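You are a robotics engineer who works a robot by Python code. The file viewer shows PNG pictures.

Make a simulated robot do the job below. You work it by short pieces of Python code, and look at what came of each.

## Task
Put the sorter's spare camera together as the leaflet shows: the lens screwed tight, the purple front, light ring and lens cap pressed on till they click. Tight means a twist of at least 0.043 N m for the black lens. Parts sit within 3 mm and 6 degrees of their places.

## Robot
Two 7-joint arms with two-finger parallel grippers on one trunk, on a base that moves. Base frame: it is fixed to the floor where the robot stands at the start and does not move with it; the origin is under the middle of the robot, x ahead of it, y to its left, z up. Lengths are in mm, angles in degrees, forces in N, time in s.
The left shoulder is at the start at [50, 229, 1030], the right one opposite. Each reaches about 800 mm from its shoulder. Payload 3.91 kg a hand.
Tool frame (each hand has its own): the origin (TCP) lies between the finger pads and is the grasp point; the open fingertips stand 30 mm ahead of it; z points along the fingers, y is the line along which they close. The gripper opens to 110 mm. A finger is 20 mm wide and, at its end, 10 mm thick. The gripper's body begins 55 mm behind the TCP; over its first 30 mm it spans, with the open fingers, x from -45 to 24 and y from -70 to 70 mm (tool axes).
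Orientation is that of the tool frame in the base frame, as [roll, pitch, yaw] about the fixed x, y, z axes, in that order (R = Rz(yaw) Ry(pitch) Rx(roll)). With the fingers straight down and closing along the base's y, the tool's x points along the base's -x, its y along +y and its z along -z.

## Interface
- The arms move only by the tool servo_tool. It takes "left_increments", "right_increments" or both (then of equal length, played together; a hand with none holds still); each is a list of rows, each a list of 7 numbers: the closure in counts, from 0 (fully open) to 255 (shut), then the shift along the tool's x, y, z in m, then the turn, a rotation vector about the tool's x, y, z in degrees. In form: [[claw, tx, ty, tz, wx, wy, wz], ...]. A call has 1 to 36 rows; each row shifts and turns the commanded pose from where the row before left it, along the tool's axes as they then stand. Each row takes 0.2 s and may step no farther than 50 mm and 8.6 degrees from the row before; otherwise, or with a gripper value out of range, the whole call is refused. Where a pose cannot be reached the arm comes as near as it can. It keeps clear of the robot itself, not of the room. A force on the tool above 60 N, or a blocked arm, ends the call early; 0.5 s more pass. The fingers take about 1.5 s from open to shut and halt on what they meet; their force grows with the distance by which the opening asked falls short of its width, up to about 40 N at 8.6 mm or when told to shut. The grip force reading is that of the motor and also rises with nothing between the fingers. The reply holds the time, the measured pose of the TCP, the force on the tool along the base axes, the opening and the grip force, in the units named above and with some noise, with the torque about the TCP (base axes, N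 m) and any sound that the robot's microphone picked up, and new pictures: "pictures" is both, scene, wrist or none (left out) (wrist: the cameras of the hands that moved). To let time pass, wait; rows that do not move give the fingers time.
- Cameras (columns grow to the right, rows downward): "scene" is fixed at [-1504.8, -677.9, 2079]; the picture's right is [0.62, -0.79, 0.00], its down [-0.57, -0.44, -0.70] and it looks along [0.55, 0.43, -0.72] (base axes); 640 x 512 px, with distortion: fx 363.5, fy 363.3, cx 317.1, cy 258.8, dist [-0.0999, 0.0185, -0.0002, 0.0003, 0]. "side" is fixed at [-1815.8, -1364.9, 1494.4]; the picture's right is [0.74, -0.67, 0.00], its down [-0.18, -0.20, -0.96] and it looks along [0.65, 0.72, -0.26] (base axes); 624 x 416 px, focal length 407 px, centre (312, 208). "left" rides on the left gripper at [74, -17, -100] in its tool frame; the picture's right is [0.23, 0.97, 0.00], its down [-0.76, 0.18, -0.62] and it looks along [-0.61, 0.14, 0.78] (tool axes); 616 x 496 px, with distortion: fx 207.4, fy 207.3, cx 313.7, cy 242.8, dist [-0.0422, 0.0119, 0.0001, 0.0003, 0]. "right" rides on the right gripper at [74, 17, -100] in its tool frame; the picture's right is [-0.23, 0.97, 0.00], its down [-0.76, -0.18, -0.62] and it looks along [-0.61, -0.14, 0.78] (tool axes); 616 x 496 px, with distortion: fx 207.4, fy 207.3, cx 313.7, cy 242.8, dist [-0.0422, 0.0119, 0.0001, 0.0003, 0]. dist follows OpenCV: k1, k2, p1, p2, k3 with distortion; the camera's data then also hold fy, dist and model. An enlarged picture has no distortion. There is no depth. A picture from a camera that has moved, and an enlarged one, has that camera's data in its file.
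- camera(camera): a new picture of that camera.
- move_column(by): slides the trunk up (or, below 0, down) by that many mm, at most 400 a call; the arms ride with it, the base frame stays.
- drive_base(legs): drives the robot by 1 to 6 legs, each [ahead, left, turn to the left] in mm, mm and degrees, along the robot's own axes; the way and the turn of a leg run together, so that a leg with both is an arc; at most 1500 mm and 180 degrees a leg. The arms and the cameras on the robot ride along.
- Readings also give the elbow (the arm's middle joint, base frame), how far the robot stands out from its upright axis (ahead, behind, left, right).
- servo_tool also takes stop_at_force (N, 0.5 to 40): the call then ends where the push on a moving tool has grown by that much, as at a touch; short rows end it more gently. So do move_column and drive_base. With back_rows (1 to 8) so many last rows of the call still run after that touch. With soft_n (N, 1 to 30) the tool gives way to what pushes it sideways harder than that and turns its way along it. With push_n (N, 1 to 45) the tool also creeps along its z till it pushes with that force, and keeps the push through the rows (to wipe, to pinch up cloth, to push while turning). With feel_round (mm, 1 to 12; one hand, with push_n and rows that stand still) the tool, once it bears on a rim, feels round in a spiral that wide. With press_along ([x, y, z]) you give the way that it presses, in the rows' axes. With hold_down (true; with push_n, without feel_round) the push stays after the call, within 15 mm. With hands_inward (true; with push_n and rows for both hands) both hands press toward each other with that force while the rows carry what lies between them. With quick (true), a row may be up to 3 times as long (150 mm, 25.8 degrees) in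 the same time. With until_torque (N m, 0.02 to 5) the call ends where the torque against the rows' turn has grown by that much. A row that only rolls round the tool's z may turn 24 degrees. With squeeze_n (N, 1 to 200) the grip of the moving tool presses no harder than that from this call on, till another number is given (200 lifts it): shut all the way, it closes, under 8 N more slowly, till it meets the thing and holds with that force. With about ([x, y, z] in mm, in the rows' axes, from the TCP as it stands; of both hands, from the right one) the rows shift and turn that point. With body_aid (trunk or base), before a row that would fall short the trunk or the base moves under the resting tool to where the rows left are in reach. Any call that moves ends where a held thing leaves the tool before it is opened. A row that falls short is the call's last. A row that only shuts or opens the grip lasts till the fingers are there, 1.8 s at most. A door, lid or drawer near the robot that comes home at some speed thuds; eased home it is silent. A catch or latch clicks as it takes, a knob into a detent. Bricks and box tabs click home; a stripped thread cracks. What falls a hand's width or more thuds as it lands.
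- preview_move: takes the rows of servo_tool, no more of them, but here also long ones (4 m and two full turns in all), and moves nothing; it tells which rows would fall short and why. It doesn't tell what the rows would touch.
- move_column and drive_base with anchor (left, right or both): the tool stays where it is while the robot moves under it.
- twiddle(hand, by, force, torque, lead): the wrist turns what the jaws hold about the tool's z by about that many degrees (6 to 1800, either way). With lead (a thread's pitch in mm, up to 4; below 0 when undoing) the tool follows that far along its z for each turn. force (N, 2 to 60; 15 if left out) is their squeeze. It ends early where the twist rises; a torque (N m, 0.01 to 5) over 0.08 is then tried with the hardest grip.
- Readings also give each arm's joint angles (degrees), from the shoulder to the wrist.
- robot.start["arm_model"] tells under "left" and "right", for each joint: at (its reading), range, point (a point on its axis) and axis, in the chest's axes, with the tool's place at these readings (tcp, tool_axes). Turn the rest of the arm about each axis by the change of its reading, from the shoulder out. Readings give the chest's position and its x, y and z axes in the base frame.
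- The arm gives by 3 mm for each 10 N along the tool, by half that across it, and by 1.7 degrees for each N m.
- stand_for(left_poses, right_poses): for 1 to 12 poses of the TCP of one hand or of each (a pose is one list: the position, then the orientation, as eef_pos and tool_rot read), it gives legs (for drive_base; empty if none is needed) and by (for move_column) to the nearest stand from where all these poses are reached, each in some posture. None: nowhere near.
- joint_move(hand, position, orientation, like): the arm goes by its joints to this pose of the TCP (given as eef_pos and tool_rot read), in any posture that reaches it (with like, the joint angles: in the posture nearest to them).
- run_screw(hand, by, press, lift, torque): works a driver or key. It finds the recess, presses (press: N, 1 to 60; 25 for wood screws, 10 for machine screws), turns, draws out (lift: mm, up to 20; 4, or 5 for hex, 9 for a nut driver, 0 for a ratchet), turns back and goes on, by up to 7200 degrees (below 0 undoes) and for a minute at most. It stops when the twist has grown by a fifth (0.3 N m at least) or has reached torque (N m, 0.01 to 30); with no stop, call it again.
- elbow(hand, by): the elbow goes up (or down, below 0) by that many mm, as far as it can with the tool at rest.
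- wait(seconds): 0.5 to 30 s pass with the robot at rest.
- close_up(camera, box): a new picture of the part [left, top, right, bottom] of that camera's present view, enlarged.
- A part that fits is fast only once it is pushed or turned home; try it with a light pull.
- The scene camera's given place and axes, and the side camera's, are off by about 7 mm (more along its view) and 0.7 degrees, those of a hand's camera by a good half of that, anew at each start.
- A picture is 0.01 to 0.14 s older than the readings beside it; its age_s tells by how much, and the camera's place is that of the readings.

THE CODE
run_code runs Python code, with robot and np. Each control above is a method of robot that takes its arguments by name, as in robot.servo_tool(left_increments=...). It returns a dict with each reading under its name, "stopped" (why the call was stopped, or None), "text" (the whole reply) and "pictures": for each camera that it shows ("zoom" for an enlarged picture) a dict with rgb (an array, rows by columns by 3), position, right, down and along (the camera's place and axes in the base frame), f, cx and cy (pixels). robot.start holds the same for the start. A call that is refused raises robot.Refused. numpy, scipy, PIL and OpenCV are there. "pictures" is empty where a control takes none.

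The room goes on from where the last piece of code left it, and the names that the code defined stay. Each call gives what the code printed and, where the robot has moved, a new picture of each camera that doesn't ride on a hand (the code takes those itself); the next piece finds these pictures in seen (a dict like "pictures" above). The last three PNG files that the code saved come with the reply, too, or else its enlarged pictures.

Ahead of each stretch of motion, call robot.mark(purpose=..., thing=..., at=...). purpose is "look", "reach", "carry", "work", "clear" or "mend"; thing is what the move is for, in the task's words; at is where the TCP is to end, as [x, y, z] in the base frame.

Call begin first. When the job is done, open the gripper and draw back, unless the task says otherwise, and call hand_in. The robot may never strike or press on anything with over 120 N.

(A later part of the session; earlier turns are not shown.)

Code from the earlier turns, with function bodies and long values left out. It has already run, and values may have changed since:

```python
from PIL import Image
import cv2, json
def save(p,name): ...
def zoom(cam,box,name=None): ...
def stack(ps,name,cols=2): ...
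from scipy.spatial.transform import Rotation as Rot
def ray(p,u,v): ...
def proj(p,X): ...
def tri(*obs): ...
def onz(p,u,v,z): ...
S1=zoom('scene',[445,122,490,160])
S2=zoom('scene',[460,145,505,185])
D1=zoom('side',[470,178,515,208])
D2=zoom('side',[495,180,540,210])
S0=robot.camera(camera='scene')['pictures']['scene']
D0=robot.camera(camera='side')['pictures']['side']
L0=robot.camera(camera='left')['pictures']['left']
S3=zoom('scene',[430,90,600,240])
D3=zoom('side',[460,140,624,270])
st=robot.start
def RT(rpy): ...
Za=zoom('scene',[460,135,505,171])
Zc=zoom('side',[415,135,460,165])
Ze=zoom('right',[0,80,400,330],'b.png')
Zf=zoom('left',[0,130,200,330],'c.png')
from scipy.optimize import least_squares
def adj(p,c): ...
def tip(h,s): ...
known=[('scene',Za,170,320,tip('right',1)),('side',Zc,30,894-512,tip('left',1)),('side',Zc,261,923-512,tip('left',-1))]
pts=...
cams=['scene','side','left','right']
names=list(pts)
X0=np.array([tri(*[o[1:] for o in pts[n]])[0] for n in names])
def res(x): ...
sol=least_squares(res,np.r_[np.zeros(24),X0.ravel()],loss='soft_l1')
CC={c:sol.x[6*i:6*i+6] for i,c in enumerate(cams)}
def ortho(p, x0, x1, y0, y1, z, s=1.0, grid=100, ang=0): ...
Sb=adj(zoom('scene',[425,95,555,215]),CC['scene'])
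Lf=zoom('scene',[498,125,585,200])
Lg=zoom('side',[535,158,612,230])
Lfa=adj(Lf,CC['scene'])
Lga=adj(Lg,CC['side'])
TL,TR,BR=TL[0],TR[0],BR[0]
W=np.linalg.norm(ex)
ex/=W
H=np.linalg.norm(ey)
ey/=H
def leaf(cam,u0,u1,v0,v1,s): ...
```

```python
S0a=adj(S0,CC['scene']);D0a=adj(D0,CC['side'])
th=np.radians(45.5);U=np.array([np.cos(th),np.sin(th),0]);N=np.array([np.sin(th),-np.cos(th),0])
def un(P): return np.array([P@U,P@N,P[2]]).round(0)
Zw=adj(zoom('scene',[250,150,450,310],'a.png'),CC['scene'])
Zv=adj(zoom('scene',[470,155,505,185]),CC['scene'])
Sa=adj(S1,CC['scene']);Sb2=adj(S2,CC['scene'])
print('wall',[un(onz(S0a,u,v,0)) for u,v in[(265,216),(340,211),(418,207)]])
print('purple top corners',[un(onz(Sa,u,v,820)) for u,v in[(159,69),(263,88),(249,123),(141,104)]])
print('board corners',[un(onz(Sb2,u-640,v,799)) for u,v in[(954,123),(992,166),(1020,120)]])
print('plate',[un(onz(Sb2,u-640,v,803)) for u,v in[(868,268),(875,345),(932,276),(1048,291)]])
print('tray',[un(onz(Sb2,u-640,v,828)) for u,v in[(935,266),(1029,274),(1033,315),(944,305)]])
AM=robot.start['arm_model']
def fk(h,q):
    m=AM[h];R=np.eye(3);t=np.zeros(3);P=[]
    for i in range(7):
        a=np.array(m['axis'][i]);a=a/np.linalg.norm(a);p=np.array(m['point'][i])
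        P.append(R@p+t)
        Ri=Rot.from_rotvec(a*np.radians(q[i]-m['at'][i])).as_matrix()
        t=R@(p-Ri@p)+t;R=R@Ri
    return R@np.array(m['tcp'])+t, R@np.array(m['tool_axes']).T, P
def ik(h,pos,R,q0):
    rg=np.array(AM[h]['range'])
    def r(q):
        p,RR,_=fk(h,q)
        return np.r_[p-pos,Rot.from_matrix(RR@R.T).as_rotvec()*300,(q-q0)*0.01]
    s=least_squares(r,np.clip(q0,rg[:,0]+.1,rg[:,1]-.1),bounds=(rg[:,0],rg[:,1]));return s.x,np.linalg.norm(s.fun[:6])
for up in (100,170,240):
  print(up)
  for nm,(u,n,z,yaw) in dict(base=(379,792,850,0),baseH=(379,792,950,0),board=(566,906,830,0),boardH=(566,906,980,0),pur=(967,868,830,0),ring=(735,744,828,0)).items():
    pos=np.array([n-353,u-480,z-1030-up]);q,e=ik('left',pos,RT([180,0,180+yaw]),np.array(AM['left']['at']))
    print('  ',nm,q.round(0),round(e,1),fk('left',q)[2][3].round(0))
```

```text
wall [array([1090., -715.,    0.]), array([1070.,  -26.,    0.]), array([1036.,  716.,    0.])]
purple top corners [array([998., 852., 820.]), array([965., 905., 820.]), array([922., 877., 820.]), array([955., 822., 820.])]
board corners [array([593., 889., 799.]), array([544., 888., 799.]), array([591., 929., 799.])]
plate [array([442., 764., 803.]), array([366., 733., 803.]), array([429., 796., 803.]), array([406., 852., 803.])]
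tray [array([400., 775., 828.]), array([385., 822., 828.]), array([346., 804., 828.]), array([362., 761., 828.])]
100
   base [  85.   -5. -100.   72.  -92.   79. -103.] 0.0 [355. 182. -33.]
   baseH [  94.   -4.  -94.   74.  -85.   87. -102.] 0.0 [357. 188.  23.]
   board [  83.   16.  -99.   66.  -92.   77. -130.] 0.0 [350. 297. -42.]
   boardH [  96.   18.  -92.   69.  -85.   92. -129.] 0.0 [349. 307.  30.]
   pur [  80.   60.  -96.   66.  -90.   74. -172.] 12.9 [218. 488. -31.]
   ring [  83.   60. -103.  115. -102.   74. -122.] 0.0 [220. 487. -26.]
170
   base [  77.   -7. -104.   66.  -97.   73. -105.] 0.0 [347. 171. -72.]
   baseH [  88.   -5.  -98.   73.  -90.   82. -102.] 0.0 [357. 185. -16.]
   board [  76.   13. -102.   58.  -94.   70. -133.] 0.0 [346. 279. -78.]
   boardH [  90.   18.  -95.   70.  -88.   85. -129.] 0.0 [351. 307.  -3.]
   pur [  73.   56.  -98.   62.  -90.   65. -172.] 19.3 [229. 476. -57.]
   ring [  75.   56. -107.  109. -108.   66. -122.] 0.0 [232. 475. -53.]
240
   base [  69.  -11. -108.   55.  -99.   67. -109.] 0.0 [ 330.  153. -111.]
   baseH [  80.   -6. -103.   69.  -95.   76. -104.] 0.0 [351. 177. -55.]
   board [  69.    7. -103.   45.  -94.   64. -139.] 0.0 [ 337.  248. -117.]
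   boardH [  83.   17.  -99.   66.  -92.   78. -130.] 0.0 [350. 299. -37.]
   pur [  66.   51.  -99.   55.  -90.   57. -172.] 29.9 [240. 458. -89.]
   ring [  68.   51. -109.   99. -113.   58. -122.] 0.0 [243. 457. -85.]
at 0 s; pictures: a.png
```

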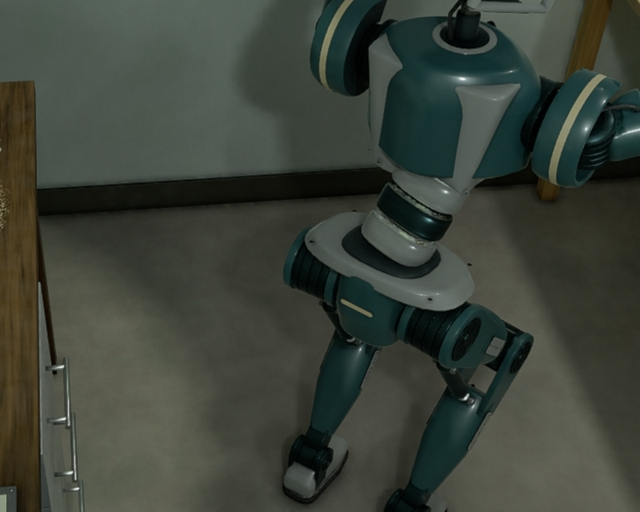

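```python
th=np.radians(43.2);U=np.array([np.cos(th),np.sin(th),0]);N=np.array([np.sin(th),-np.cos(th),0]);Z=np.array([0,0,1.])
print('post top',un(tri((adj(S3,CC['scene']),317,312),(adj(D3,CC['side']),341,181))[0]))
tgt=430*U+312*N;a=np.radians(-46.8)
v=Rot.from_euler('z',-a/2).apply(tgt)/(np.sin(a/2)/(a/2))
print(tgt,v)
robot.mark(purpose='reach',thing='green camera board',at=[float(x) for x in (500*U+723*N+1124*Z)])
r=robot.drive_base(legs=[[float(v[0]),float(v[1]),-46.8]]);print(r['text'])
last=r
L1=robot.camera(camera='left')['pictures']['left'];save(L1,'a.png')
```

```text
post top [ 81. 805. 952.]
[527.03520684  66.91704379   0.        ] [470.07220415 278.39939034   0.        ]
time: 3.0
left_eef_pos: [860.5, -189.0, 1123.5]
left_tool_rot: [-180.0, -0.2, 132.9]
left_ft_force: [0.6, -0.5, 0.2]
left_wrist_torque: [0.01, 0.02, -0.01]
left_gripper_width: 110.3
left_grasp_force: 0.1
left_joint angles: [118.9, 20.1, -76.4, 82.2, -63.7, 115.2, -108.6]
left_elbow: [969.2, 56.5, 1180.7]
right_eef_pos: [610.1, -498.7, 1084.5]
right_tool_rot: [180.0, -0.1, 132.8]
right_ft_force: [-0.5, -0.3, 0.7]
right_wrist_torque: [0.03, 0.05, -0.02]
right_gripper_width: 109.9
right_grasp_force: 0.2
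right_joint angles: [121.8, 50.3, -92.3, 79.8, -72.9, 115.2, -146.9]
right_elbow: [354.8, -413.6, 1144.6]
trunk travel left (down, up): [-250.0, 253.0]
robot x, y, heading: [533.4, 68.2, -47.2]
stands out: [516.0, 295.0, 385.0, 515.0]
chest position: [529.0, 64.1, 1029.9]
chest axes: [[0.6806, -0.7327, -0.0009], [0.7327, 0.6806, -0.0006], [0.001, -0.0003, 1.0]]
at 3 s; pictures: scene, side, a.png
```

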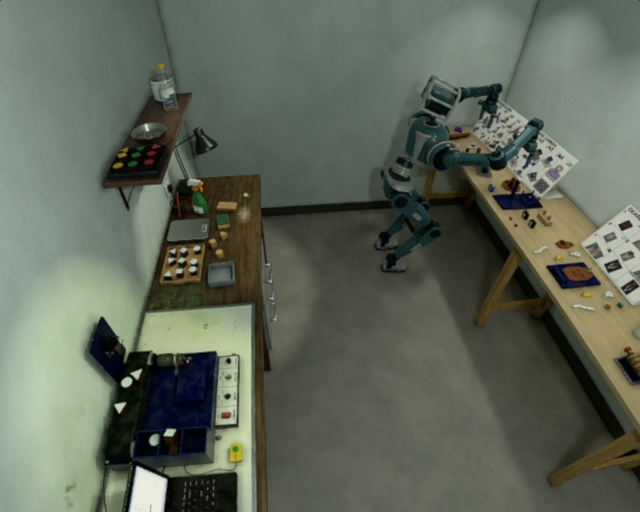

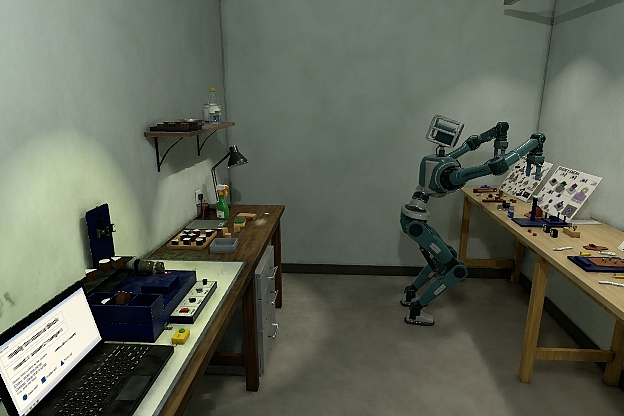

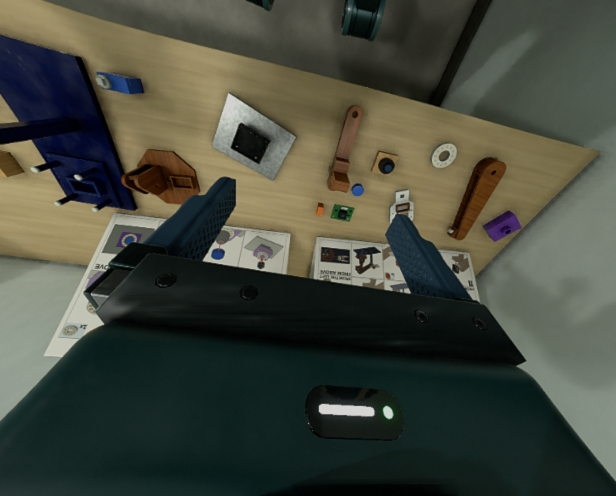

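```python
V={}
V['A_base']=zoom('left',[200,88,310,184]);V['A_board']=zoom('left',[310,145,410,230]);V['A_ring']=zoom('left',[400,120,500,200]);V['A_pur']=zoom('left',[460,180,560,260])
stack([V[k] for k in['A_base','A_board','A_ring','A_pur']],'a.png')
V['A_full']=L1
V['A_wall']=zoom('left',[400,0,616,300],'b.png')
R1=robot.camera(camera='right')['pictures']['right'];save(R1,'c.png')
print({k:v for k,v in V['A_base'].items() if k!='rgb'})
```

```text
{'position': array([ 797.6, -146.9, 1221.6]), 'right': array([0.5589, 0.8293, 0.0009]), 'down': array([ 0.65  , -0.4387,  0.6205]), 'along': array([ 0.5149, -0.3461, -0.7842]), 'f': 1032.4, 'cx': 608.8, 'cy': 794.1, 'age_s': 0.052}
at 3 s; pictures: a.png, b.png, c.png
```

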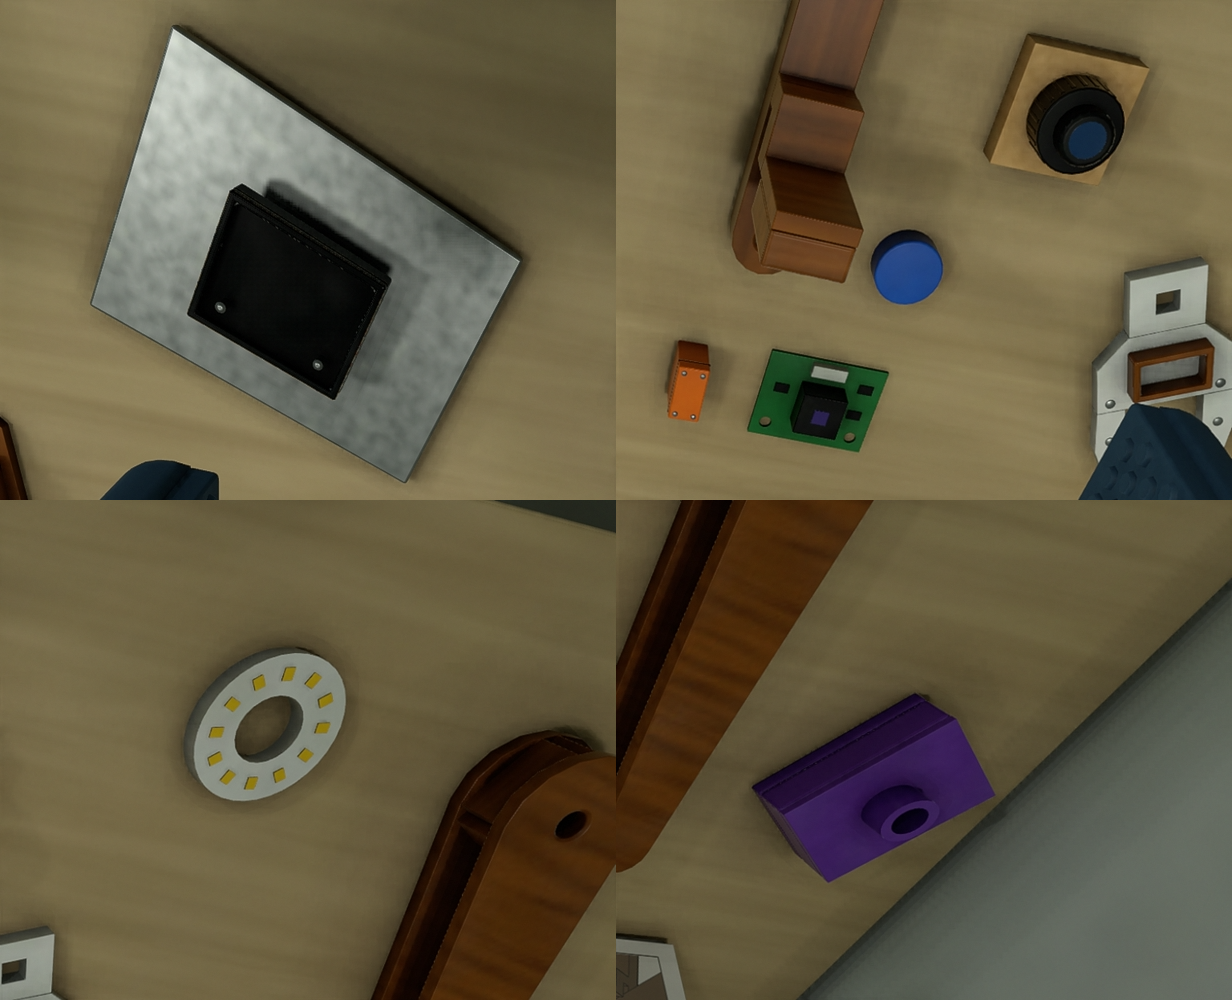

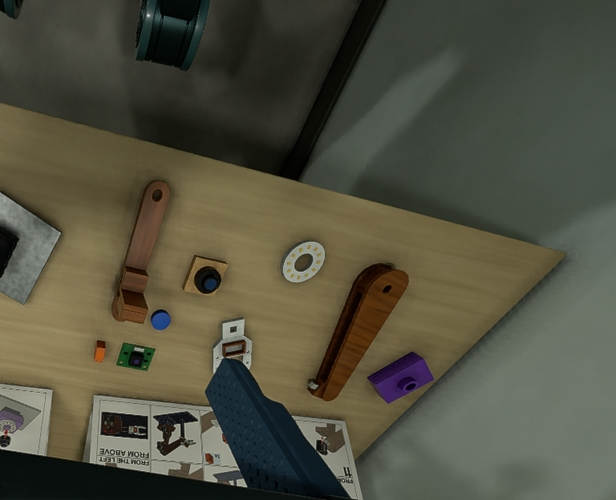

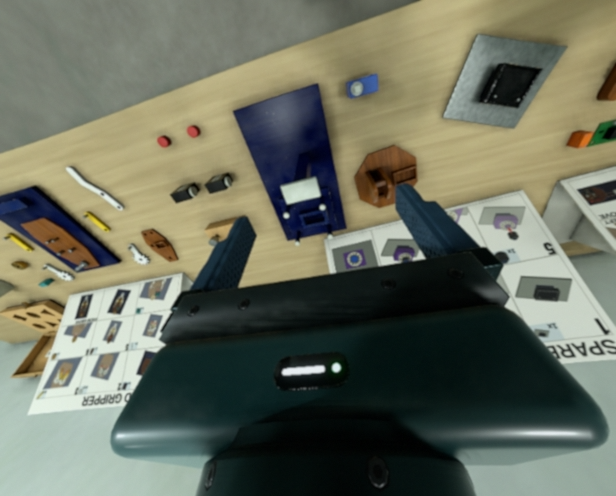

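```python
RW=np.array([N,U,Z])  # base -> work frame (X into bench, Y to the left, Z)
def toW(p):
    q=dict(p)
    for k in('position','right','down','along'): q[k]=RW@np.array(p[k],float)
    return q
V['R_base']=zoom('right',[440,25,580,137]);V['R_board']=zoom('right',[540,90,616,165])
stack([V['R_base'],V['R_board']],'a.png')
A=toW(V['A_base']);Ab=toW(V['A_board']);Ar=toW(V['A_ring']);Ap=toW(V['A_pur']);Aw=toW(V['A_wall'])
np.set_printoptions(suppress=True,precision=2,linewidth=150)
print('plate',np.array([onz(A,u,v,802) for u,v in[(174,26),(520,260),(406,482),(91,303)]]))
print('tray',np.array([onz(A,u,v,828) for u,v in[(231,191),(388,285),(334,399),(188,314)]]))
print('pins',np.array([onz(A,u,v,828) for u,v in[(220,307),(317,365)]]))
print('board',np.array([onz(Ab,u-616,v,798) for u,v in[(773,349),(888,372),(859,451),(748,430),(765,421),(850,437)]]))
print('block',onz(Ab,820-616,418,810),'cap',onz(Ab,907-616,272,808),'lens',onz(Ab,1087-616,140,831))
print('tall wood top',np.array([onz(Ab,u-616,v,875) for u,v in[(771,233),(858,250),(846,281),(760,262)]]))
print('ring',onz(Ar,270,727-500,804))
print('pur',np.array([onz(Ap,u-616,v-500,820) for u,v in[(957,718),(994,795),(829,882),(785,811)]]))
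print('table end',np.array([onz(Aw,u,v,796) for u,v in[(567,254),(358,460),(300,181),(0,104)]]))
print('baseboard',np.array([onz(Aw,u,v,0) for u,v in[(282,175),(360,0)]]))
```

```text
plate [[696.6  345.73 802.  ]
 [739.72 467.5  802.  ]
 [833.18 435.29 802.  ]
 [789.98 312.54 802.  ]]
tray [[735.18 371.13 828.  ]
 [752.39 424.66 828.  ]
 [796.04 408.63 828.  ]
 [777.64 356.26 828.  ]]
pins [[772.75 367.36 828.  ]
 [785.11 401.83 828.  ]]
board [[859.26 576.88 798.  ]
 [858.89 624.42 798.  ]
 [896.73 625.27 798.  ]
 [897.15 577.32 798.  ]
 [891.47 582.95 798.  ]
 [891.05 619.4  798.  ]]
block [878.54 601.   810.  ] cap [813.32 613.74 808.  ] lens [748.59 647.22 831.  ]
tall wood top [[784.63 547.86 875.  ]
 [783.94 575.18 875.  ]
 [794.34 574.84 875.  ]
 [794.25 547.18 875.  ]]
ring [706.15 755.52 804.  ]
pur [[ 779.61  984.31  820.  ]
 [ 806.09 1028.38  820.  ]
 [ 858.77  997.54  820.  ]
 [ 831.46  951.99  820.  ]]
table end [[ 628.92 1062.85  796.  ]
 [ 997.26 1074.98  796.  ]
 [ 635.31  706.48  796.  ]
 [ 644.52  392.01  796.  ]]
baseboard [[ 600.76 1066.25    0.  ]
 [ 251.7  1051.22    0.  ]]
at 3 s; pictures: a.png
```

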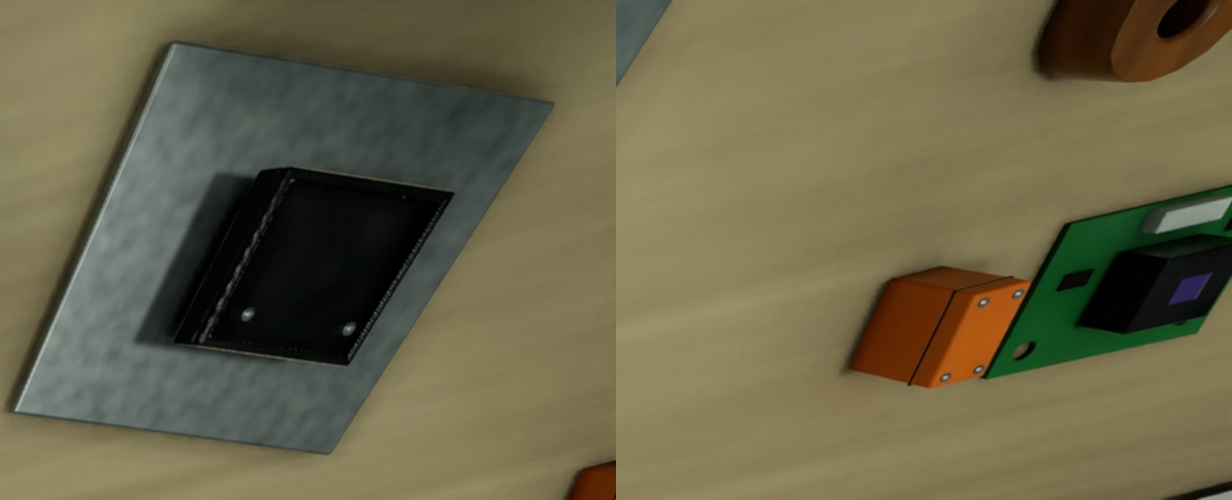

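```python
Rb=toW(V['R_base']);Rc=toW(V['R_board'])
for nm,a,b in [('pl',(174,26),(173,43)),('pl',(520,260),(554,103)),('pl',(406,482),(331,453)),('pl',(91,303),(16,411)),('pin',(220,307),(247,314)),('pin',(317,365),(348,328)),('tray',(334,399),(348,365)),('tray',(388,285),(454,193))]:
    print(nm,tri((A,*a),(Rb,*b)))
for nm,a,b in [('brd',(773,349),(1066,223)),('brd',(748,430),(985,379)),('hole',(765,421),(1023,350)),('sens',(820,418),(1191,287)),('orange',(674,413),(945,378))]:
    print(nm,tri((Ab,a[0]-616,a[1]),(Rc,b[0]-616,b[1])))
D1w=toW(adj(D1,CC['side']));S1w=toW(adj(S1,CC['scene']))
print('wood top',tri((Ab,760-616,262),(S1w,495,364),(D1w,456,683-512)), tri((S1w,472,357),(D1w,428,690-512)))
print('cap',tri((Ab,907-616,272),(D1w,436,801-512)))
print('lens',tri((Ab,1087-616,140),(D1w,286,739-512),(S1w,316,359)))
print('pur',tri((Ap,910-616,820-500),(D1w,216,607-512),(S1w,208,77)))
print('ring',tri((Ar,270,727-500),(D1w,133,741-512),(S1w,160,311)))
```

```text
pl (array([702.3, 345.6, 799.9]), [5.5, 5.5])
pl (array([745.8, 467.8, 797.8]), [5.1, 5.1])
pl (array([839.5, 434.9, 797.6]), [4.1, 4.1])
pl (array([794.7, 312.3, 801.6]), [4.4, 4.4])
pin (array([776.9, 367.8, 829.2]), [4.4, 4.4])
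pin (array([789.3, 402. , 828.3]), [4.1, 4.1])
tray (array([801.5, 408.2, 825.3]), [4.2, 4.2])
tray (array([758.8, 424.4, 824. ]), [5.2, 5.2])
brd (array([868.8, 579.9, 787.7]), [4.1, 4.1])
brd (array([907. , 580.1, 788.8]), [3.9, 3.9])
hole (array([901. , 585.8, 788.8]), [3.8, 3.8])
sens (array([887.8, 604.4, 800.9]), [3.8, 3.8])
orange (array([893.1, 544.3, 810.8]), [3.8, 3.8])
wood top (array([793.1, 544.7, 884.3]), [2.6, 0.5, 2.1]) (array([790.2, 563.7, 877.8]), [1.0, 1.0])
cap (array([815.4, 613.1, 808.8]), [2.3, 2.3])
lens (array([750.5, 645.6, 833.8]), [2.6, 2.1, 1.5])
pur (array([822.2, 989.8, 832. ]), [3.2, 2.9, 1.8])
ring (array([708.6, 752.1, 808.3]), [3.1, 3.0, 1.9])
at 3 s; pictures: none, as the robot has not moved
```

```python
for i in range(4):
    r=robot.camera(camera='left');p=r['pictures']['left'];print(p['position'],p['along']*1000,p['age_s'])
print(r['text'],list(r.keys()))
def poseW(r,h='left'):
    return RW@np.array(r[h+'_eef_pos']), RW@RT(r[h+'_tool_rot'])
t,R=poseW(last);p=toW(L1)
print(t,R); print('cam in tool',R.T@(p['position']-t),[R.T@p[k] for k in('right','down','along')])
p=toW(L0);t,R=poseW(robot.start);print('cam in tool',R.T@(p['position']-t),[R.T@p[k] for k in('right','down','along')])
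print(robot.preview_move(left_increments=[[0,-0.15,0.1,0.2,0,0,0]])['text'])
V['A_fl']=zoom('left',[150,160,270,270]);V['A_fr']=zoom('left',[370,200,490,310]);stack([V['A_fl'],V['A_fr']],'a.png')
```

```text
[ 797.6 -146.9 1221.6] [ 514.9 -346.1 -784.2] 0.052
[ 797.6 -146.9 1221.6] [ 514.9 -346.1 -784.2] 0.052
[ 797.6 -146.9 1221.6] [ 514.9 -346.1 -784.2] 0.052
[ 797.6 -146.9 1221.6] [ 514.9 -346.1 -784.2] 0.052
taken ['stopped', 'text', 'taken', 'pictures']
[ 726.83  497.9  1123.5 ] [[-1.    0.01 -0.  ]
 [ 0.01  1.    0.  ]
 [ 0.   -0.   -1.  ]]
cam in tool [ 74.   -17.42 -97.84] [array([ 0.23,  0.97, -0.  ]), array([-0.76,  0.18, -0.62]), array([-0.61,  0.14,  0.78])]
cam in tool [ 73.7 -17.8 -99.5] [array([0.23, 0.97, 0.  ]), array([-0.76,  0.18, -0.62]), array([-0.61,  0.14,  0.78])]
every row is in reach
at 3 s; pictures: scene, side, a.png
```

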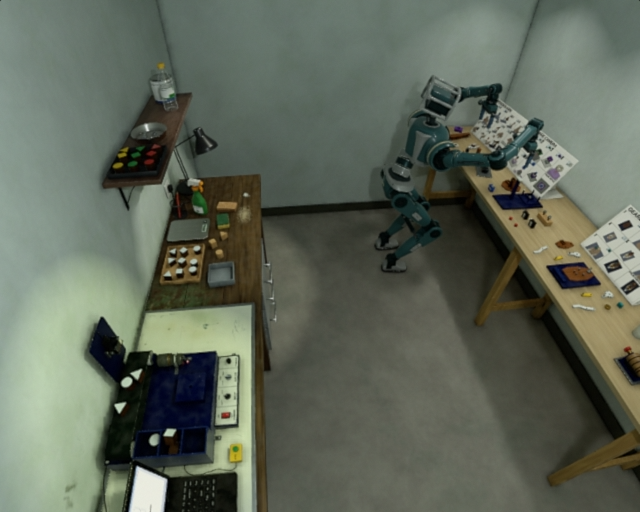

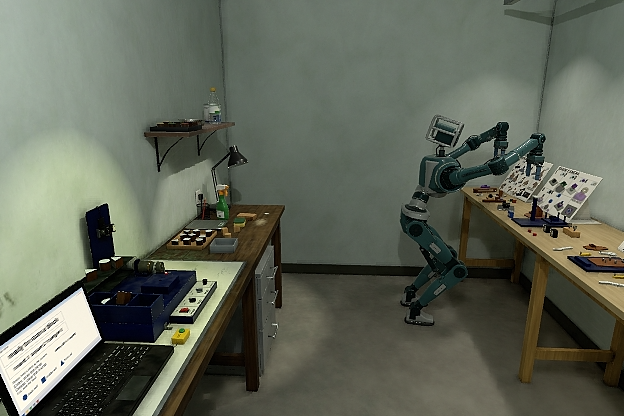

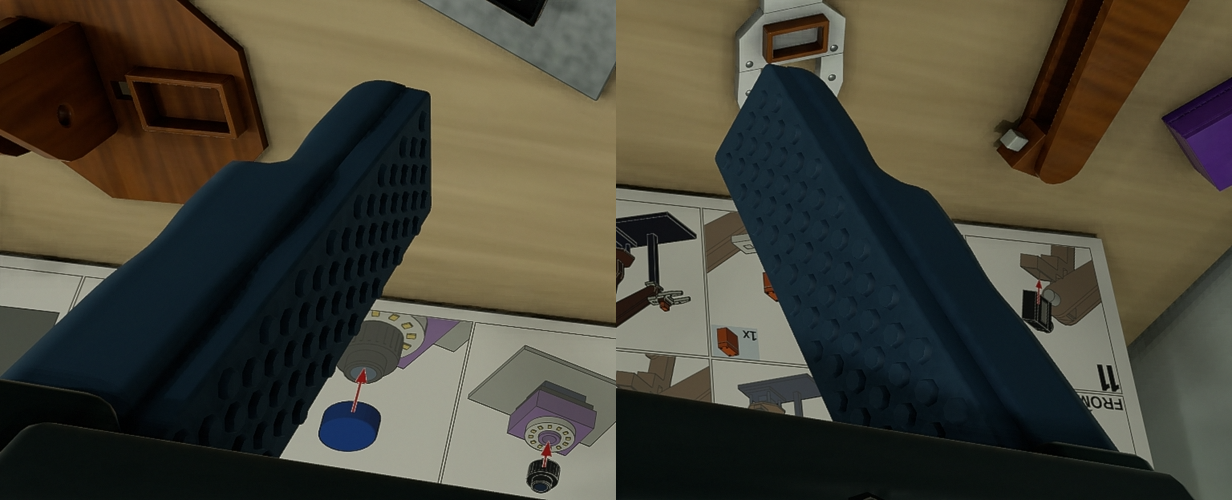

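```python
from scipy.spatial.transform import Slerp
from scipy.interpolate import PchipInterpolator
def Rdown(yaw,tilt=0): # work frame; tilt about tool y
    return Rot.from_euler('z',yaw,degrees=True).as_matrix()@np.diag([-1.,1,-1])@Rot.from_euler('y',tilt,degrees=True).as_matrix()
def yawof(R): return np.degrees(np.arctan2(-R[0,1],R[1,1]))
def cl(w): return float(np.clip(255*(1-w/110.),0,255))
CMD={}
t,R=poseW(last);CMD['left']=[t,R,0.]
t,R=poseW(last,'right');CMD['right']=[t,R,0.]
def B(P): return [round(float(x),1) for x in RW.T@np.array(P,float)]
def rows_to(wps,R1=None,c1=None,h='left',v=32,w=6.5,n=None,rot_span=(0,1),hold=0):
    t0,R0_,c0=CMD[h]
    if R1 is None:R1=R0_
    if c1 is None:c1=c0
    P=np.array([t0]+[np.array(x,float) for x in wps]);d=np.r_[0,np.cumsum(np.maximum(np.linalg.norm(np.diff(P,axis=0),axis=1),1e-6))]
    f=PchipInterpolator(d/d[-1],P);ang=np.degrees(Rot.from_matrix(R0_.T@R1).magnitude())
    if n is None:n=int(max(2,np.ceil(1.3*d[-1]/v),np.ceil(1.3*ang/w/(rot_span[1]-rot_span[0]))))
    x=np.arange(1,n+1)/n;s=0.5*x+0.5*(1-np.cos(np.pi*x))/2
    sl=Slerp([0,1],Rot.from_matrix([R0_,R1]));rows=[];tp,Rp=t0,R0_
    for si in s:
        k=np.clip((si-rot_span[0])/(rot_span[1]-rot_span[0]),0,1)
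        tn=f(si);Rn=sl(k).as_matrix()
        rows.append([float(c0+(c1-c0)*min(1,si*1.5))]+[float(z) for z in Rp.T@(tn-tp)/1000]+[float(z) for z in np.degrees(Rot.from_matrix(Rp.T@Rn).as_rotvec())])
        tp,Rp=tn,Rn
    rows+=[[float(c1),0,0,0,0,0,0]]*hold
    return rows,[tp,Rp,c1]
def rep(r,h='left'):
    t,R=poseW(r,h);e=np.degrees(Rot.from_matrix(R@Rdown(yawof(R)).T).as_rotvec())
    print('t=%.1f'%r['time'],h,'pos',t,'yaw %.2f'%yawof(R),'lean',e[:2],'F',RW@np.array(r[h+'_ft_force']),'T',RW@np.array(r[h+'_wrist_torque']),'w',r[h+'_gripper_width'],'gf',r[h+'_grasp_force'],'stop',r['stopped'])
    extra=[l for l in r['text'].split('\n') if not l.startswith(('time','left_','right_','trunk travel','robot x','stands out','chest'))]
    if extra:print('   ',extra)
def go(wps,R1=None,c1=None,h='left',kw={},**k):
    global last
    rows,new=rows_to(wps,R1,c1,h,**k)
    r=robot.servo_tool(**{h+'_increments':rows},**kw);last=r
    if r['stopped']:
        t,R=poseW(r,h);CMD[h]=[t,R,new[2]]
    else: CMD[h]=new
    rep(r,h);return r
POSE={}
def snap(tag,boxes={},cam='left'):
    p=robot.camera(camera=cam)['pictures'][cam];V[tag+'_full']=p;POSE[tag]=last
    for k,b in boxes.items(): V[tag+'_'+k]=zoom(cam,b)
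    return p
def boxat(p,P,half):
    u,v=proj(toW(p),P)[0];u=np.clip(u,half,616-half);hv=half*496/616;v=np.clip(v,hv,496-hv)
    return [int(u-half),int(v-hv),int(u+half),int(v+hv)]
POSE['A']=last
robot.mark(purpose='reach',thing='green camera board',at=B([878,601,833]))
go([[845,578,975]],Rdown(0),cl(40))
print(last['left_joint angles'],last['chest position'])
p=snap('B');save(p,'a.png')
V['B_board']=zoom('left',boxat(p,[878,601,803],52));V['B_base']=zoom('left',boxat(p,[765,390,820],90));V['B_lens']=zoom('left',boxat(p,[770,640,820],80));V['B_pur']=zoom('left',boxat(p,[820,990,820],52))
stack([V['B_'+k] for k in['board','base','lens','pur']],'b.png')
```

```text
t=5.6 left pos [843.28 576.48 975.2 ] yaw 0.10 lean [ 0.  -0.1] F [-0.17  0.99  0.6 ] T [ 0.    0.   -0.01] w 39.7 gf 0.1 stop None
    ["left joints allow a turn about the tool's z of: [40.0, -320.0]"]
[111.0, 28.2, -98.5, 76.5, -72.6, 95.8, -131.8] [527.1, 65.9, 1030.5]
at 6 s; pictures: scene, side, a.png, b.png
```

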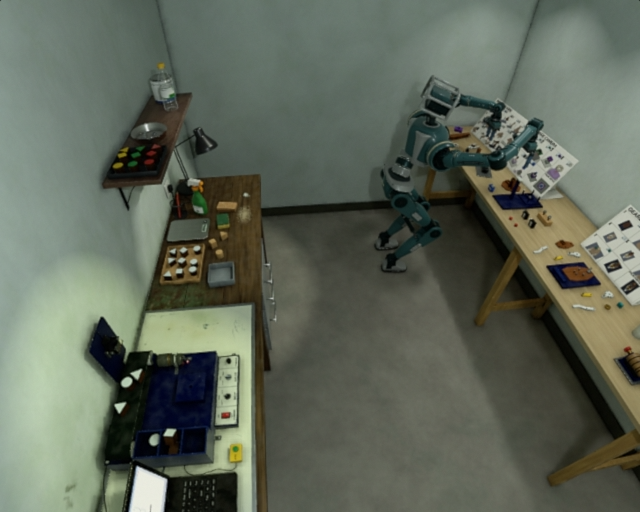

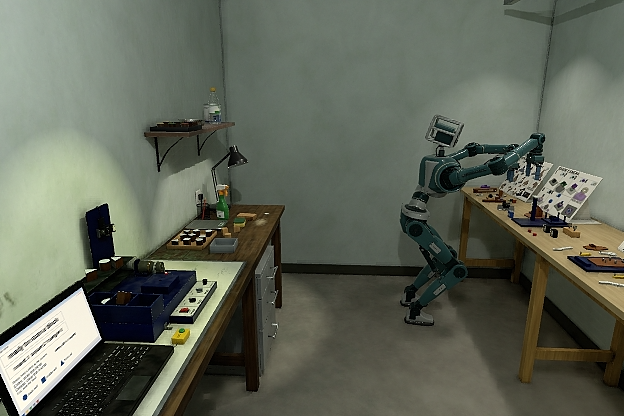

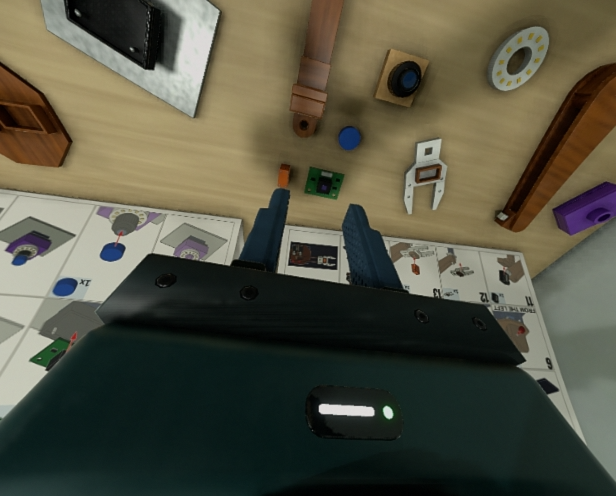

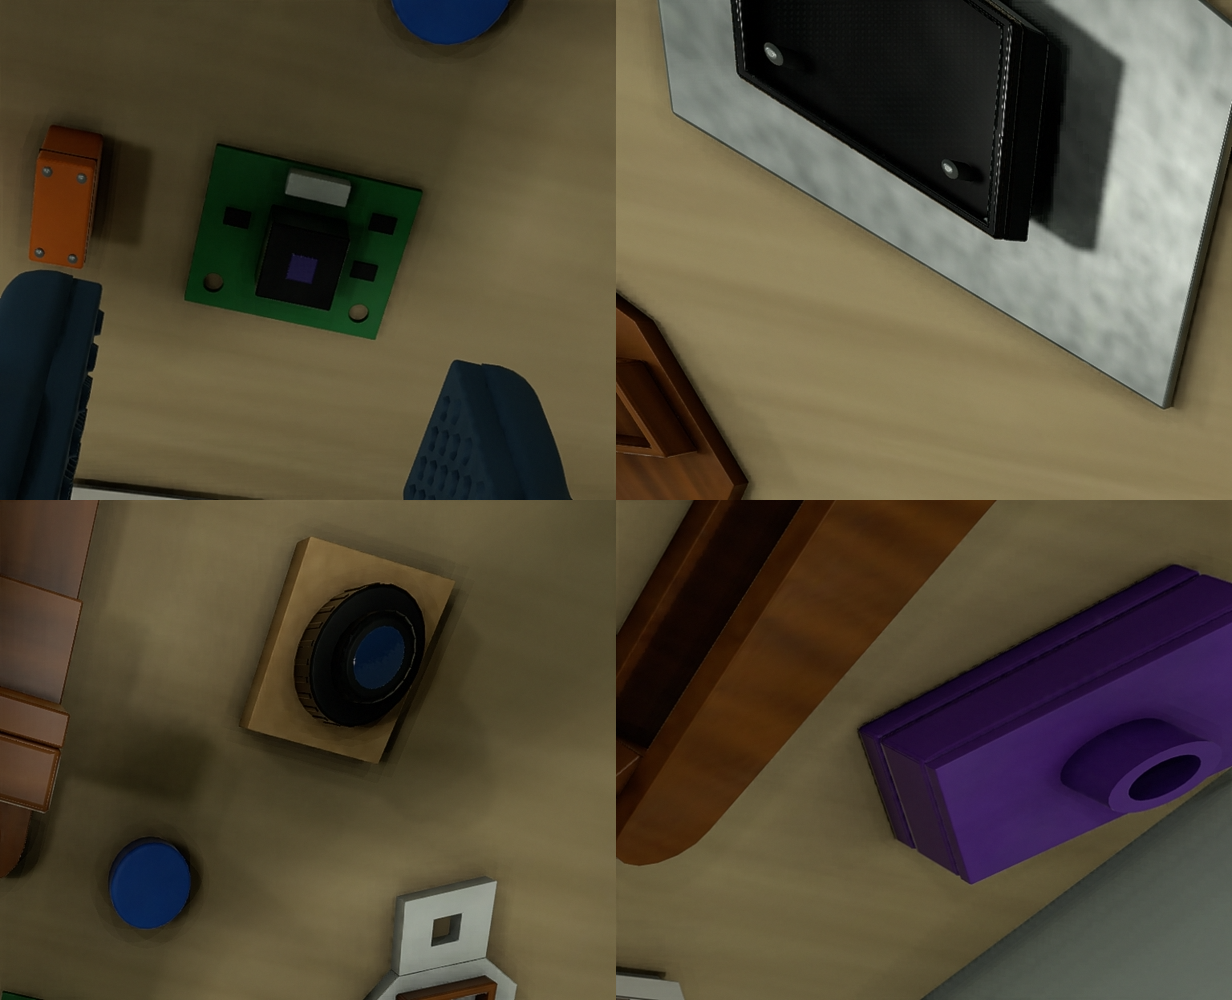

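```python
V['B_f']=zoom('left',[262,170,382,266],'a.png')
def camM(p): # 3x3 columns right,down,along in W ; pos in W
    q=toW(p);M=np.c_[q['right'],q['down'],q['along']];u,_,vt=np.linalg.svd(M);return q['position'],u@vt
for tag in 'AB':
    c,M=camM(V[tag+'_full']);t,R=poseW(POSE[tag]);print(R.T@(c-t),(R.T@M).T.round(4).ravel())
c,M=camM(L0);t,R=poseW(robot.start);print(R.T@(c-t),(R.T@M).T.round(4).ravel())
print((R.T@M).T.round(4).tolist())
print(CMD['left'][0])
```

```text
[ 74.   -17.42 -97.84] [ 0.23  0.97 -0.   -0.76  0.18 -0.62 -0.61  0.14  0.78]
[ 74.09 -17.41 -98.23] [ 0.23  0.97  0.   -0.76  0.18 -0.62 -0.61  0.14  0.78]
[ 73.7 -17.8 -99.5] [ 0.23  0.97  0.   -0.76  0.18 -0.62 -0.61  0.14  0.78]
[[0.227, 0.9739, 0.0012], [-0.7622, 0.1784, -0.6222], [-0.6062, 0.1403, 0.7828]]
[845. 578. 975.]
at 6 s; pictures: a.png
```

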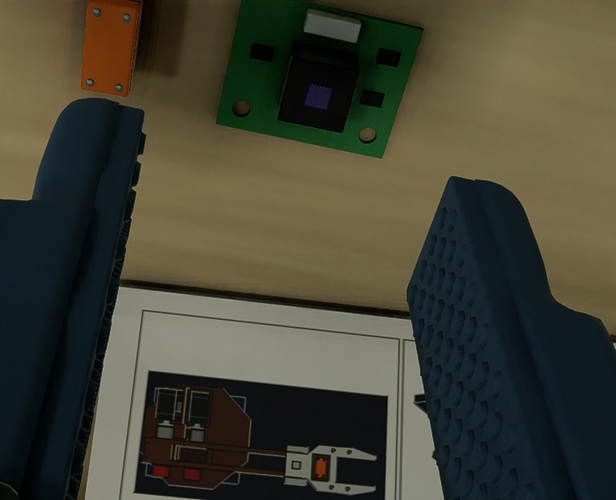

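```python
MOUNT_t=np.array([74.,-17.4,-99.7]);MOUNT_M=np.array([[0.227,0.9739,0.0],[-0.7622,0.1777,-0.6225],[-0.6062,0.1413,0.7827]]).T
u_,_,vt_=np.linalg.svd(MOUNT_M);MOUNT_M=u_@vt_
OBS={}  # name -> list of (viewkey,u,v)
def ob(name,key,u,v): OBS.setdefault(name,[]).append((key,u,v))
for n,a,b in [('b_nl',(773-616,349),(218,145)),('b_nr',(888-616,372),(422,190)),('b_fr',(859-616,451),(375,339)),('b_fl',(748-616,430),(184,299)),('h0',(765-616,421),(213,283)),('h1',(850-616,437),(359,313)),('sens',(820-616,418),(302,268)),('o1',(674-616,413),(39,252)),('o2',(703-616,376),(82,178))]:
    ob(n,'A_board',*a);ob(n,'B_board',*b)
for n,a,b in [('pin0',(220,307),(772-616,53)),('pin1',(317,365),(950-616,168)),('pl_fr',(406,482),(1165-616,407)),('pl_fl',(91,303),(673-616,111)),('tr_fr',(334,399),(996-616,238))]:
    ob(n,'A_base',*a);ob(n,'B_base',*b)
for n,a,b in [('lens',(1087-616,140),(378,657-500)),('cap',(907-616,272),(150,887-500)),('wb1',(1148-616,69),(455,581-500)),('wb2',(1100-616,184),(379,763-500)),('wh1',(1207-616,265),(496,882-500))]:
    ob(n,'A_board',*a);ob(n,'B_lens',*b)
for n,a,b in [('ptube',(910-616,320),(1165-616,277)),('p_c',(829-616,382),(972-616,383)),('p_b',(785-616,311),(934-616,269))]:
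    ob(n,'A_pur',*a);ob(n,'B_pur',*b)
FOBS=[('A_fl',430,92,1,-1,110.2),('A_fl',431,213,-1,-1,110.2),('A_fr',768-616,64,1,1,110.2),('A_fr',715-616,158,-1,1,110.2),('B_f',451,177,1,1,39.9),('B_f',407,293,-1,1,39.9),('B_f',143,109,1,-1,39.9)]
CAL=np.zeros(6);DV={}
def camc(key,cal=None,dv=None):
    # corrected camera in W
    cal=CAL if cal is None else cal
    p=V[key];c,M=camM(p);Rt=M@MOUNT_M.T
    c=c+Rt@cal[:3];M=Rt@Rot.from_rotvec(np.radians(cal[3:])).as_matrix()@MOUNT_M
    if dv is None: dv=DV.get(key.split('_')[0])
    if dv is not None:
        c=c+dv[:3];M=Rot.from_rotvec(np.radians(dv[3:])).as_matrix()@M
    q=dict(p);q.update(position=c,right=M[:,0],down=M[:,1],along=M[:,2]);return q
def camt(key,cal=None):
    # corrected camera in the tool frame
    cal=CAL if cal is None else cal
    M=Rot.from_rotvec(np.radians(cal[3:])).as_matrix()@MOUNT_M
    q=dict(V[key]);q.update(position=MOUNT_t+cal[:3],right=M[:,0],down=M[:,1],along=M[:,2]);return q
def toolW(key):
    c,M=camM(V[key]);Rt=M@MOUNT_M.T;return c-Rt@MOUNT_t,Rt
PT={}
def BA(sp=0.4,sr=0.06,verbose=True):
    global CAL,DV,FG
    names=[n for n in OBS if len({o[0].split('_')[0] for o in OBS[n]})>1]
    tags=sorted({o[0].split('_')[0] for n in names for o in OBS[n]})
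    X0=np.array([tri(*[(camc(k),u,v) for k,u,v in OBS[n]])[0] for n in names])
    nt=len(tags)
    def res(x,split=False):
        cal=x[:6];fg=x[6:9];dv={t:x[9+6*i:15+6*i] for i,t in enumerate(tags)};X=x[9+6*nt:].reshape(-1,3)
        r=list(cal[:3]/3)+list(cal[3:]/.35)+list((fg-[9.5,0,30])/[1.5,.7,.7])
        for t in tags:r+=list(dv[t][:3]/sp)+list(dv[t][3:]/sr)
        cache={};rf=[];ro={}
        for k,u,v,sx,sy,w in FOBS:
            rf+=list((proj(camt(k,cal),[sx*fg[0],sy*(w/2+fg[1]),fg[2]])[0]-[u,v])/2.5)
        for n,P in zip(names,X):
            ro[n]=[]
            for k,u,v in OBS[n]:
                if k not in cache:cache[k]=camc(k,cal,dv[k.split('_')[0]])
                ro[n]+=list((proj(cache[k],P)[0]-[u,v])/1.2)
        if split:return rf,ro
        return np.array(r+rf+[z for n in names for z in ro[n]])
    s=least_squares(res,np.r_[CAL,9.5,0,30,np.zeros(6*nt),X0.ravel()],loss='soft_l1')
    CAL=s.x[:6];FG=s.x[6:9];DV={t:s.x[9+6*i:15+6*i] for i,t in enumerate(tags)}
    sd=np.sqrt(np.diag(np.linalg.inv(s.jac.T@s.jac)))
    rf,ro=res(s.x,True)
    print('CAL',CAL,'sd',sd[:6],'FG',FG,'fres',np.round(rf,1))
    if verbose:
        for t in tags:print(t,DV[t])
    for n,P in zip(names,s.x[9+6*nt:].reshape(-1,3)):
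        PT[n]=P
        if verbose:print(n,P,'max res %.1f'%np.abs(ro[n]).max())
BA()
```

```text
CAL [-3.78 -0.65  0.87  0.22 -0.11  0.25] sd [0.73 0.58 1.19 0.21 0.21 0.18] FG [ 9.81  1.05 29.95] fres [-0.   0.3 -0.  -0.6 -0.1 -0.3 -0.   0.4  0.  -0.5 -0.1  0.2  0.2  0.5]
A [ 0.03 -0.08 -0.02 -0.02 -0.01 -0.02]
B [-0.03  0.08  0.02  0.01  0.01  0.02]
b_nl [862.58 572.49 801.01] max res 0.2
b_nr [861.64 619.31 802.13] max res 0.2
b_fr [899.63 619.99 801.49] max res 0.3
b_fl [899.17 572.25 803.07] max res 0.4
h0 [894.39 578.24 801.44] max res 0.3
h1 [893.73 614.12 801.91] max res 0.3
sens [880.27 595.81 815.22] max res 0.2
o1 [886.95 538.52 821.68] max res 0.1
o2 [868.43 545.31 822.7 ] max res 0.0
pin0 [773.77 367.39 837.78] max res 0.1
pin1 [785.85 401.01 837.21] max res 0.6
pl_fr [834.92 432.73 807.66] max res 0.2
pl_fl [791.92 311.92 808.32] max res 0.2
tr_fr [797.91 406.85 834.45] max res 0.1
lens [752.39 641.63 836.02] max res 0.2
cap [817.29 609.72 810.04] max res 0.5
wb1 [732.53 660.78 813.18] max res 0.4
wb2 [771.57 662.87 811.18] max res 0.6
wh1 [791.64 715.82 808.05] max res 0.0
ptube [825.36 985.25 830.12] max res 0.3
p_c [864.82 992.3  818.52] max res 0.8
p_b [839.26 950.12 816.89] max res 1.4
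at 6 s; pictures: none, as the robot has not moved
```

```python
print(toolW('A_full')[0],toolW('B_full')[0])
off=CMD['left'][0]-toolW('B_full')[0];print(off)
go([[872,592,920],np.array([879.3,596,866])+off],Rdown(0.7),cl(34))
p=snap('C');print(toolW('C_full')[0],yawof(toolW('C_full')[1]),last['chest position'])
V['C_board']=zoom('left',boxat(p,[880,598,806],70),'b.png');save(p,'a.png')
```

```text
[ 726.9   497.91 1121.71] [843.32 576.4  973.81]
[1.68 1.6  1.19]
t=7.1 left pos [880.53 595.69 867.1 ] yaw 0.60 lean [0.1 0. ] F [0.83 0.73 0.6 ] T [-0.03 -0.03 -0.03] w 34.4 gf 0.0 stop None
    ["left joints allow a turn about the tool's z of: [30.0, -320.0]"]
[880.88 597.07 866.19] 0.6114507546315527 [527.7, 64.3, 1032.4]
at 7 s; pictures: scene, side, b.png, a.png
```

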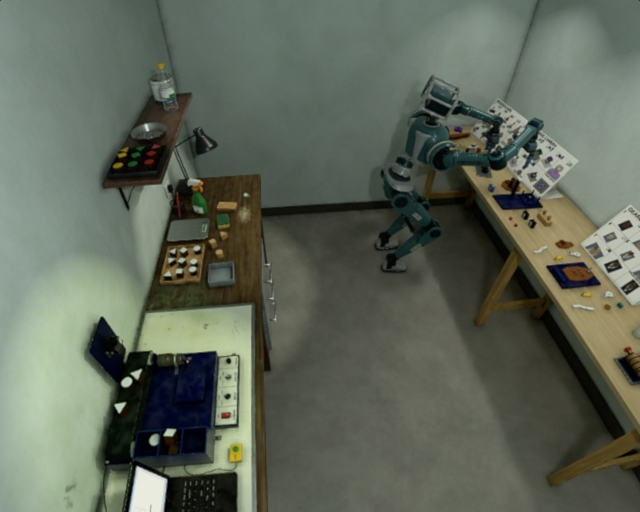

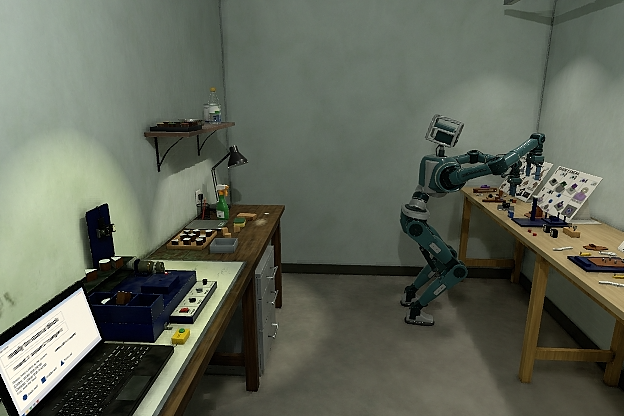

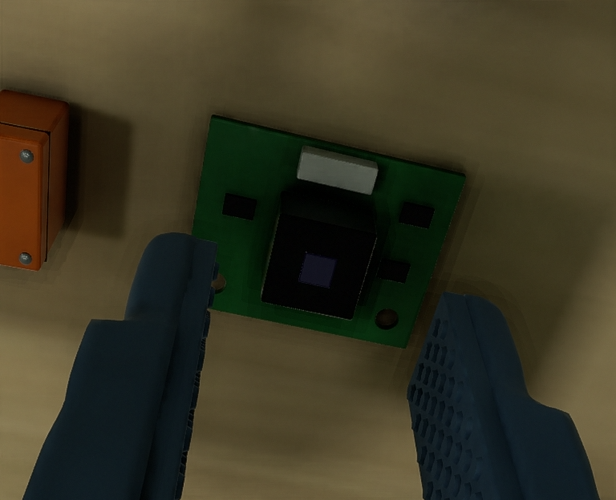

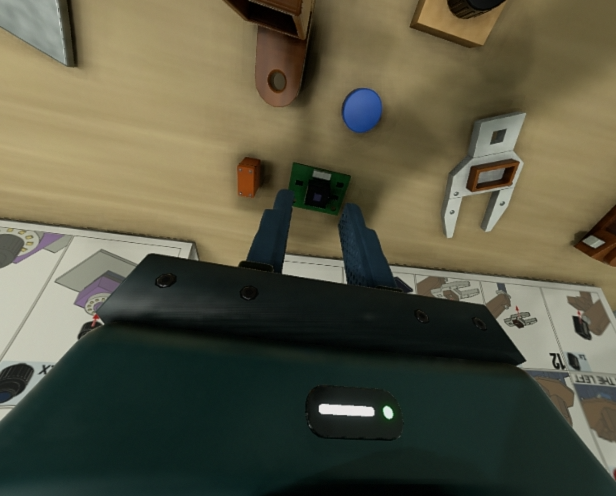

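```python
V['C_cap']=zoom('left',[300,0,530,185]);V['C_pl']=zoom('left',[20,20,140,116])
def bright(p,g=0.6):
    return dict(p,rgb=(255*(p['rgb']/255.)**g).astype(np.uint8))
stack([V['C_cap'],V['C_pl']],'a.png')
Image.fromarray(cv2.resize(bright(V['C_board'])['rgb'][80:400,150:520],None,fx=3,fy=3,interpolation=cv2.INTER_CUBIC)).save('b.png')
for n in['b_nl','b_nr','b_fr','h1','sens','o1','o2']:print(n,proj(camc('C_board'),PT[n]))
```

```text
b_nl [[205.6  104.84]]
b_nr [[459.57 163.65]]
b_fr [[400.47 338.91]]
h1 [[381.71 309.49]]
sens [[310.34 259.45]]
o1 [[-26.95 238.38]]
o2 [[ 16.72 143.04]]
at 7 s; pictures: a.png, b.png
```

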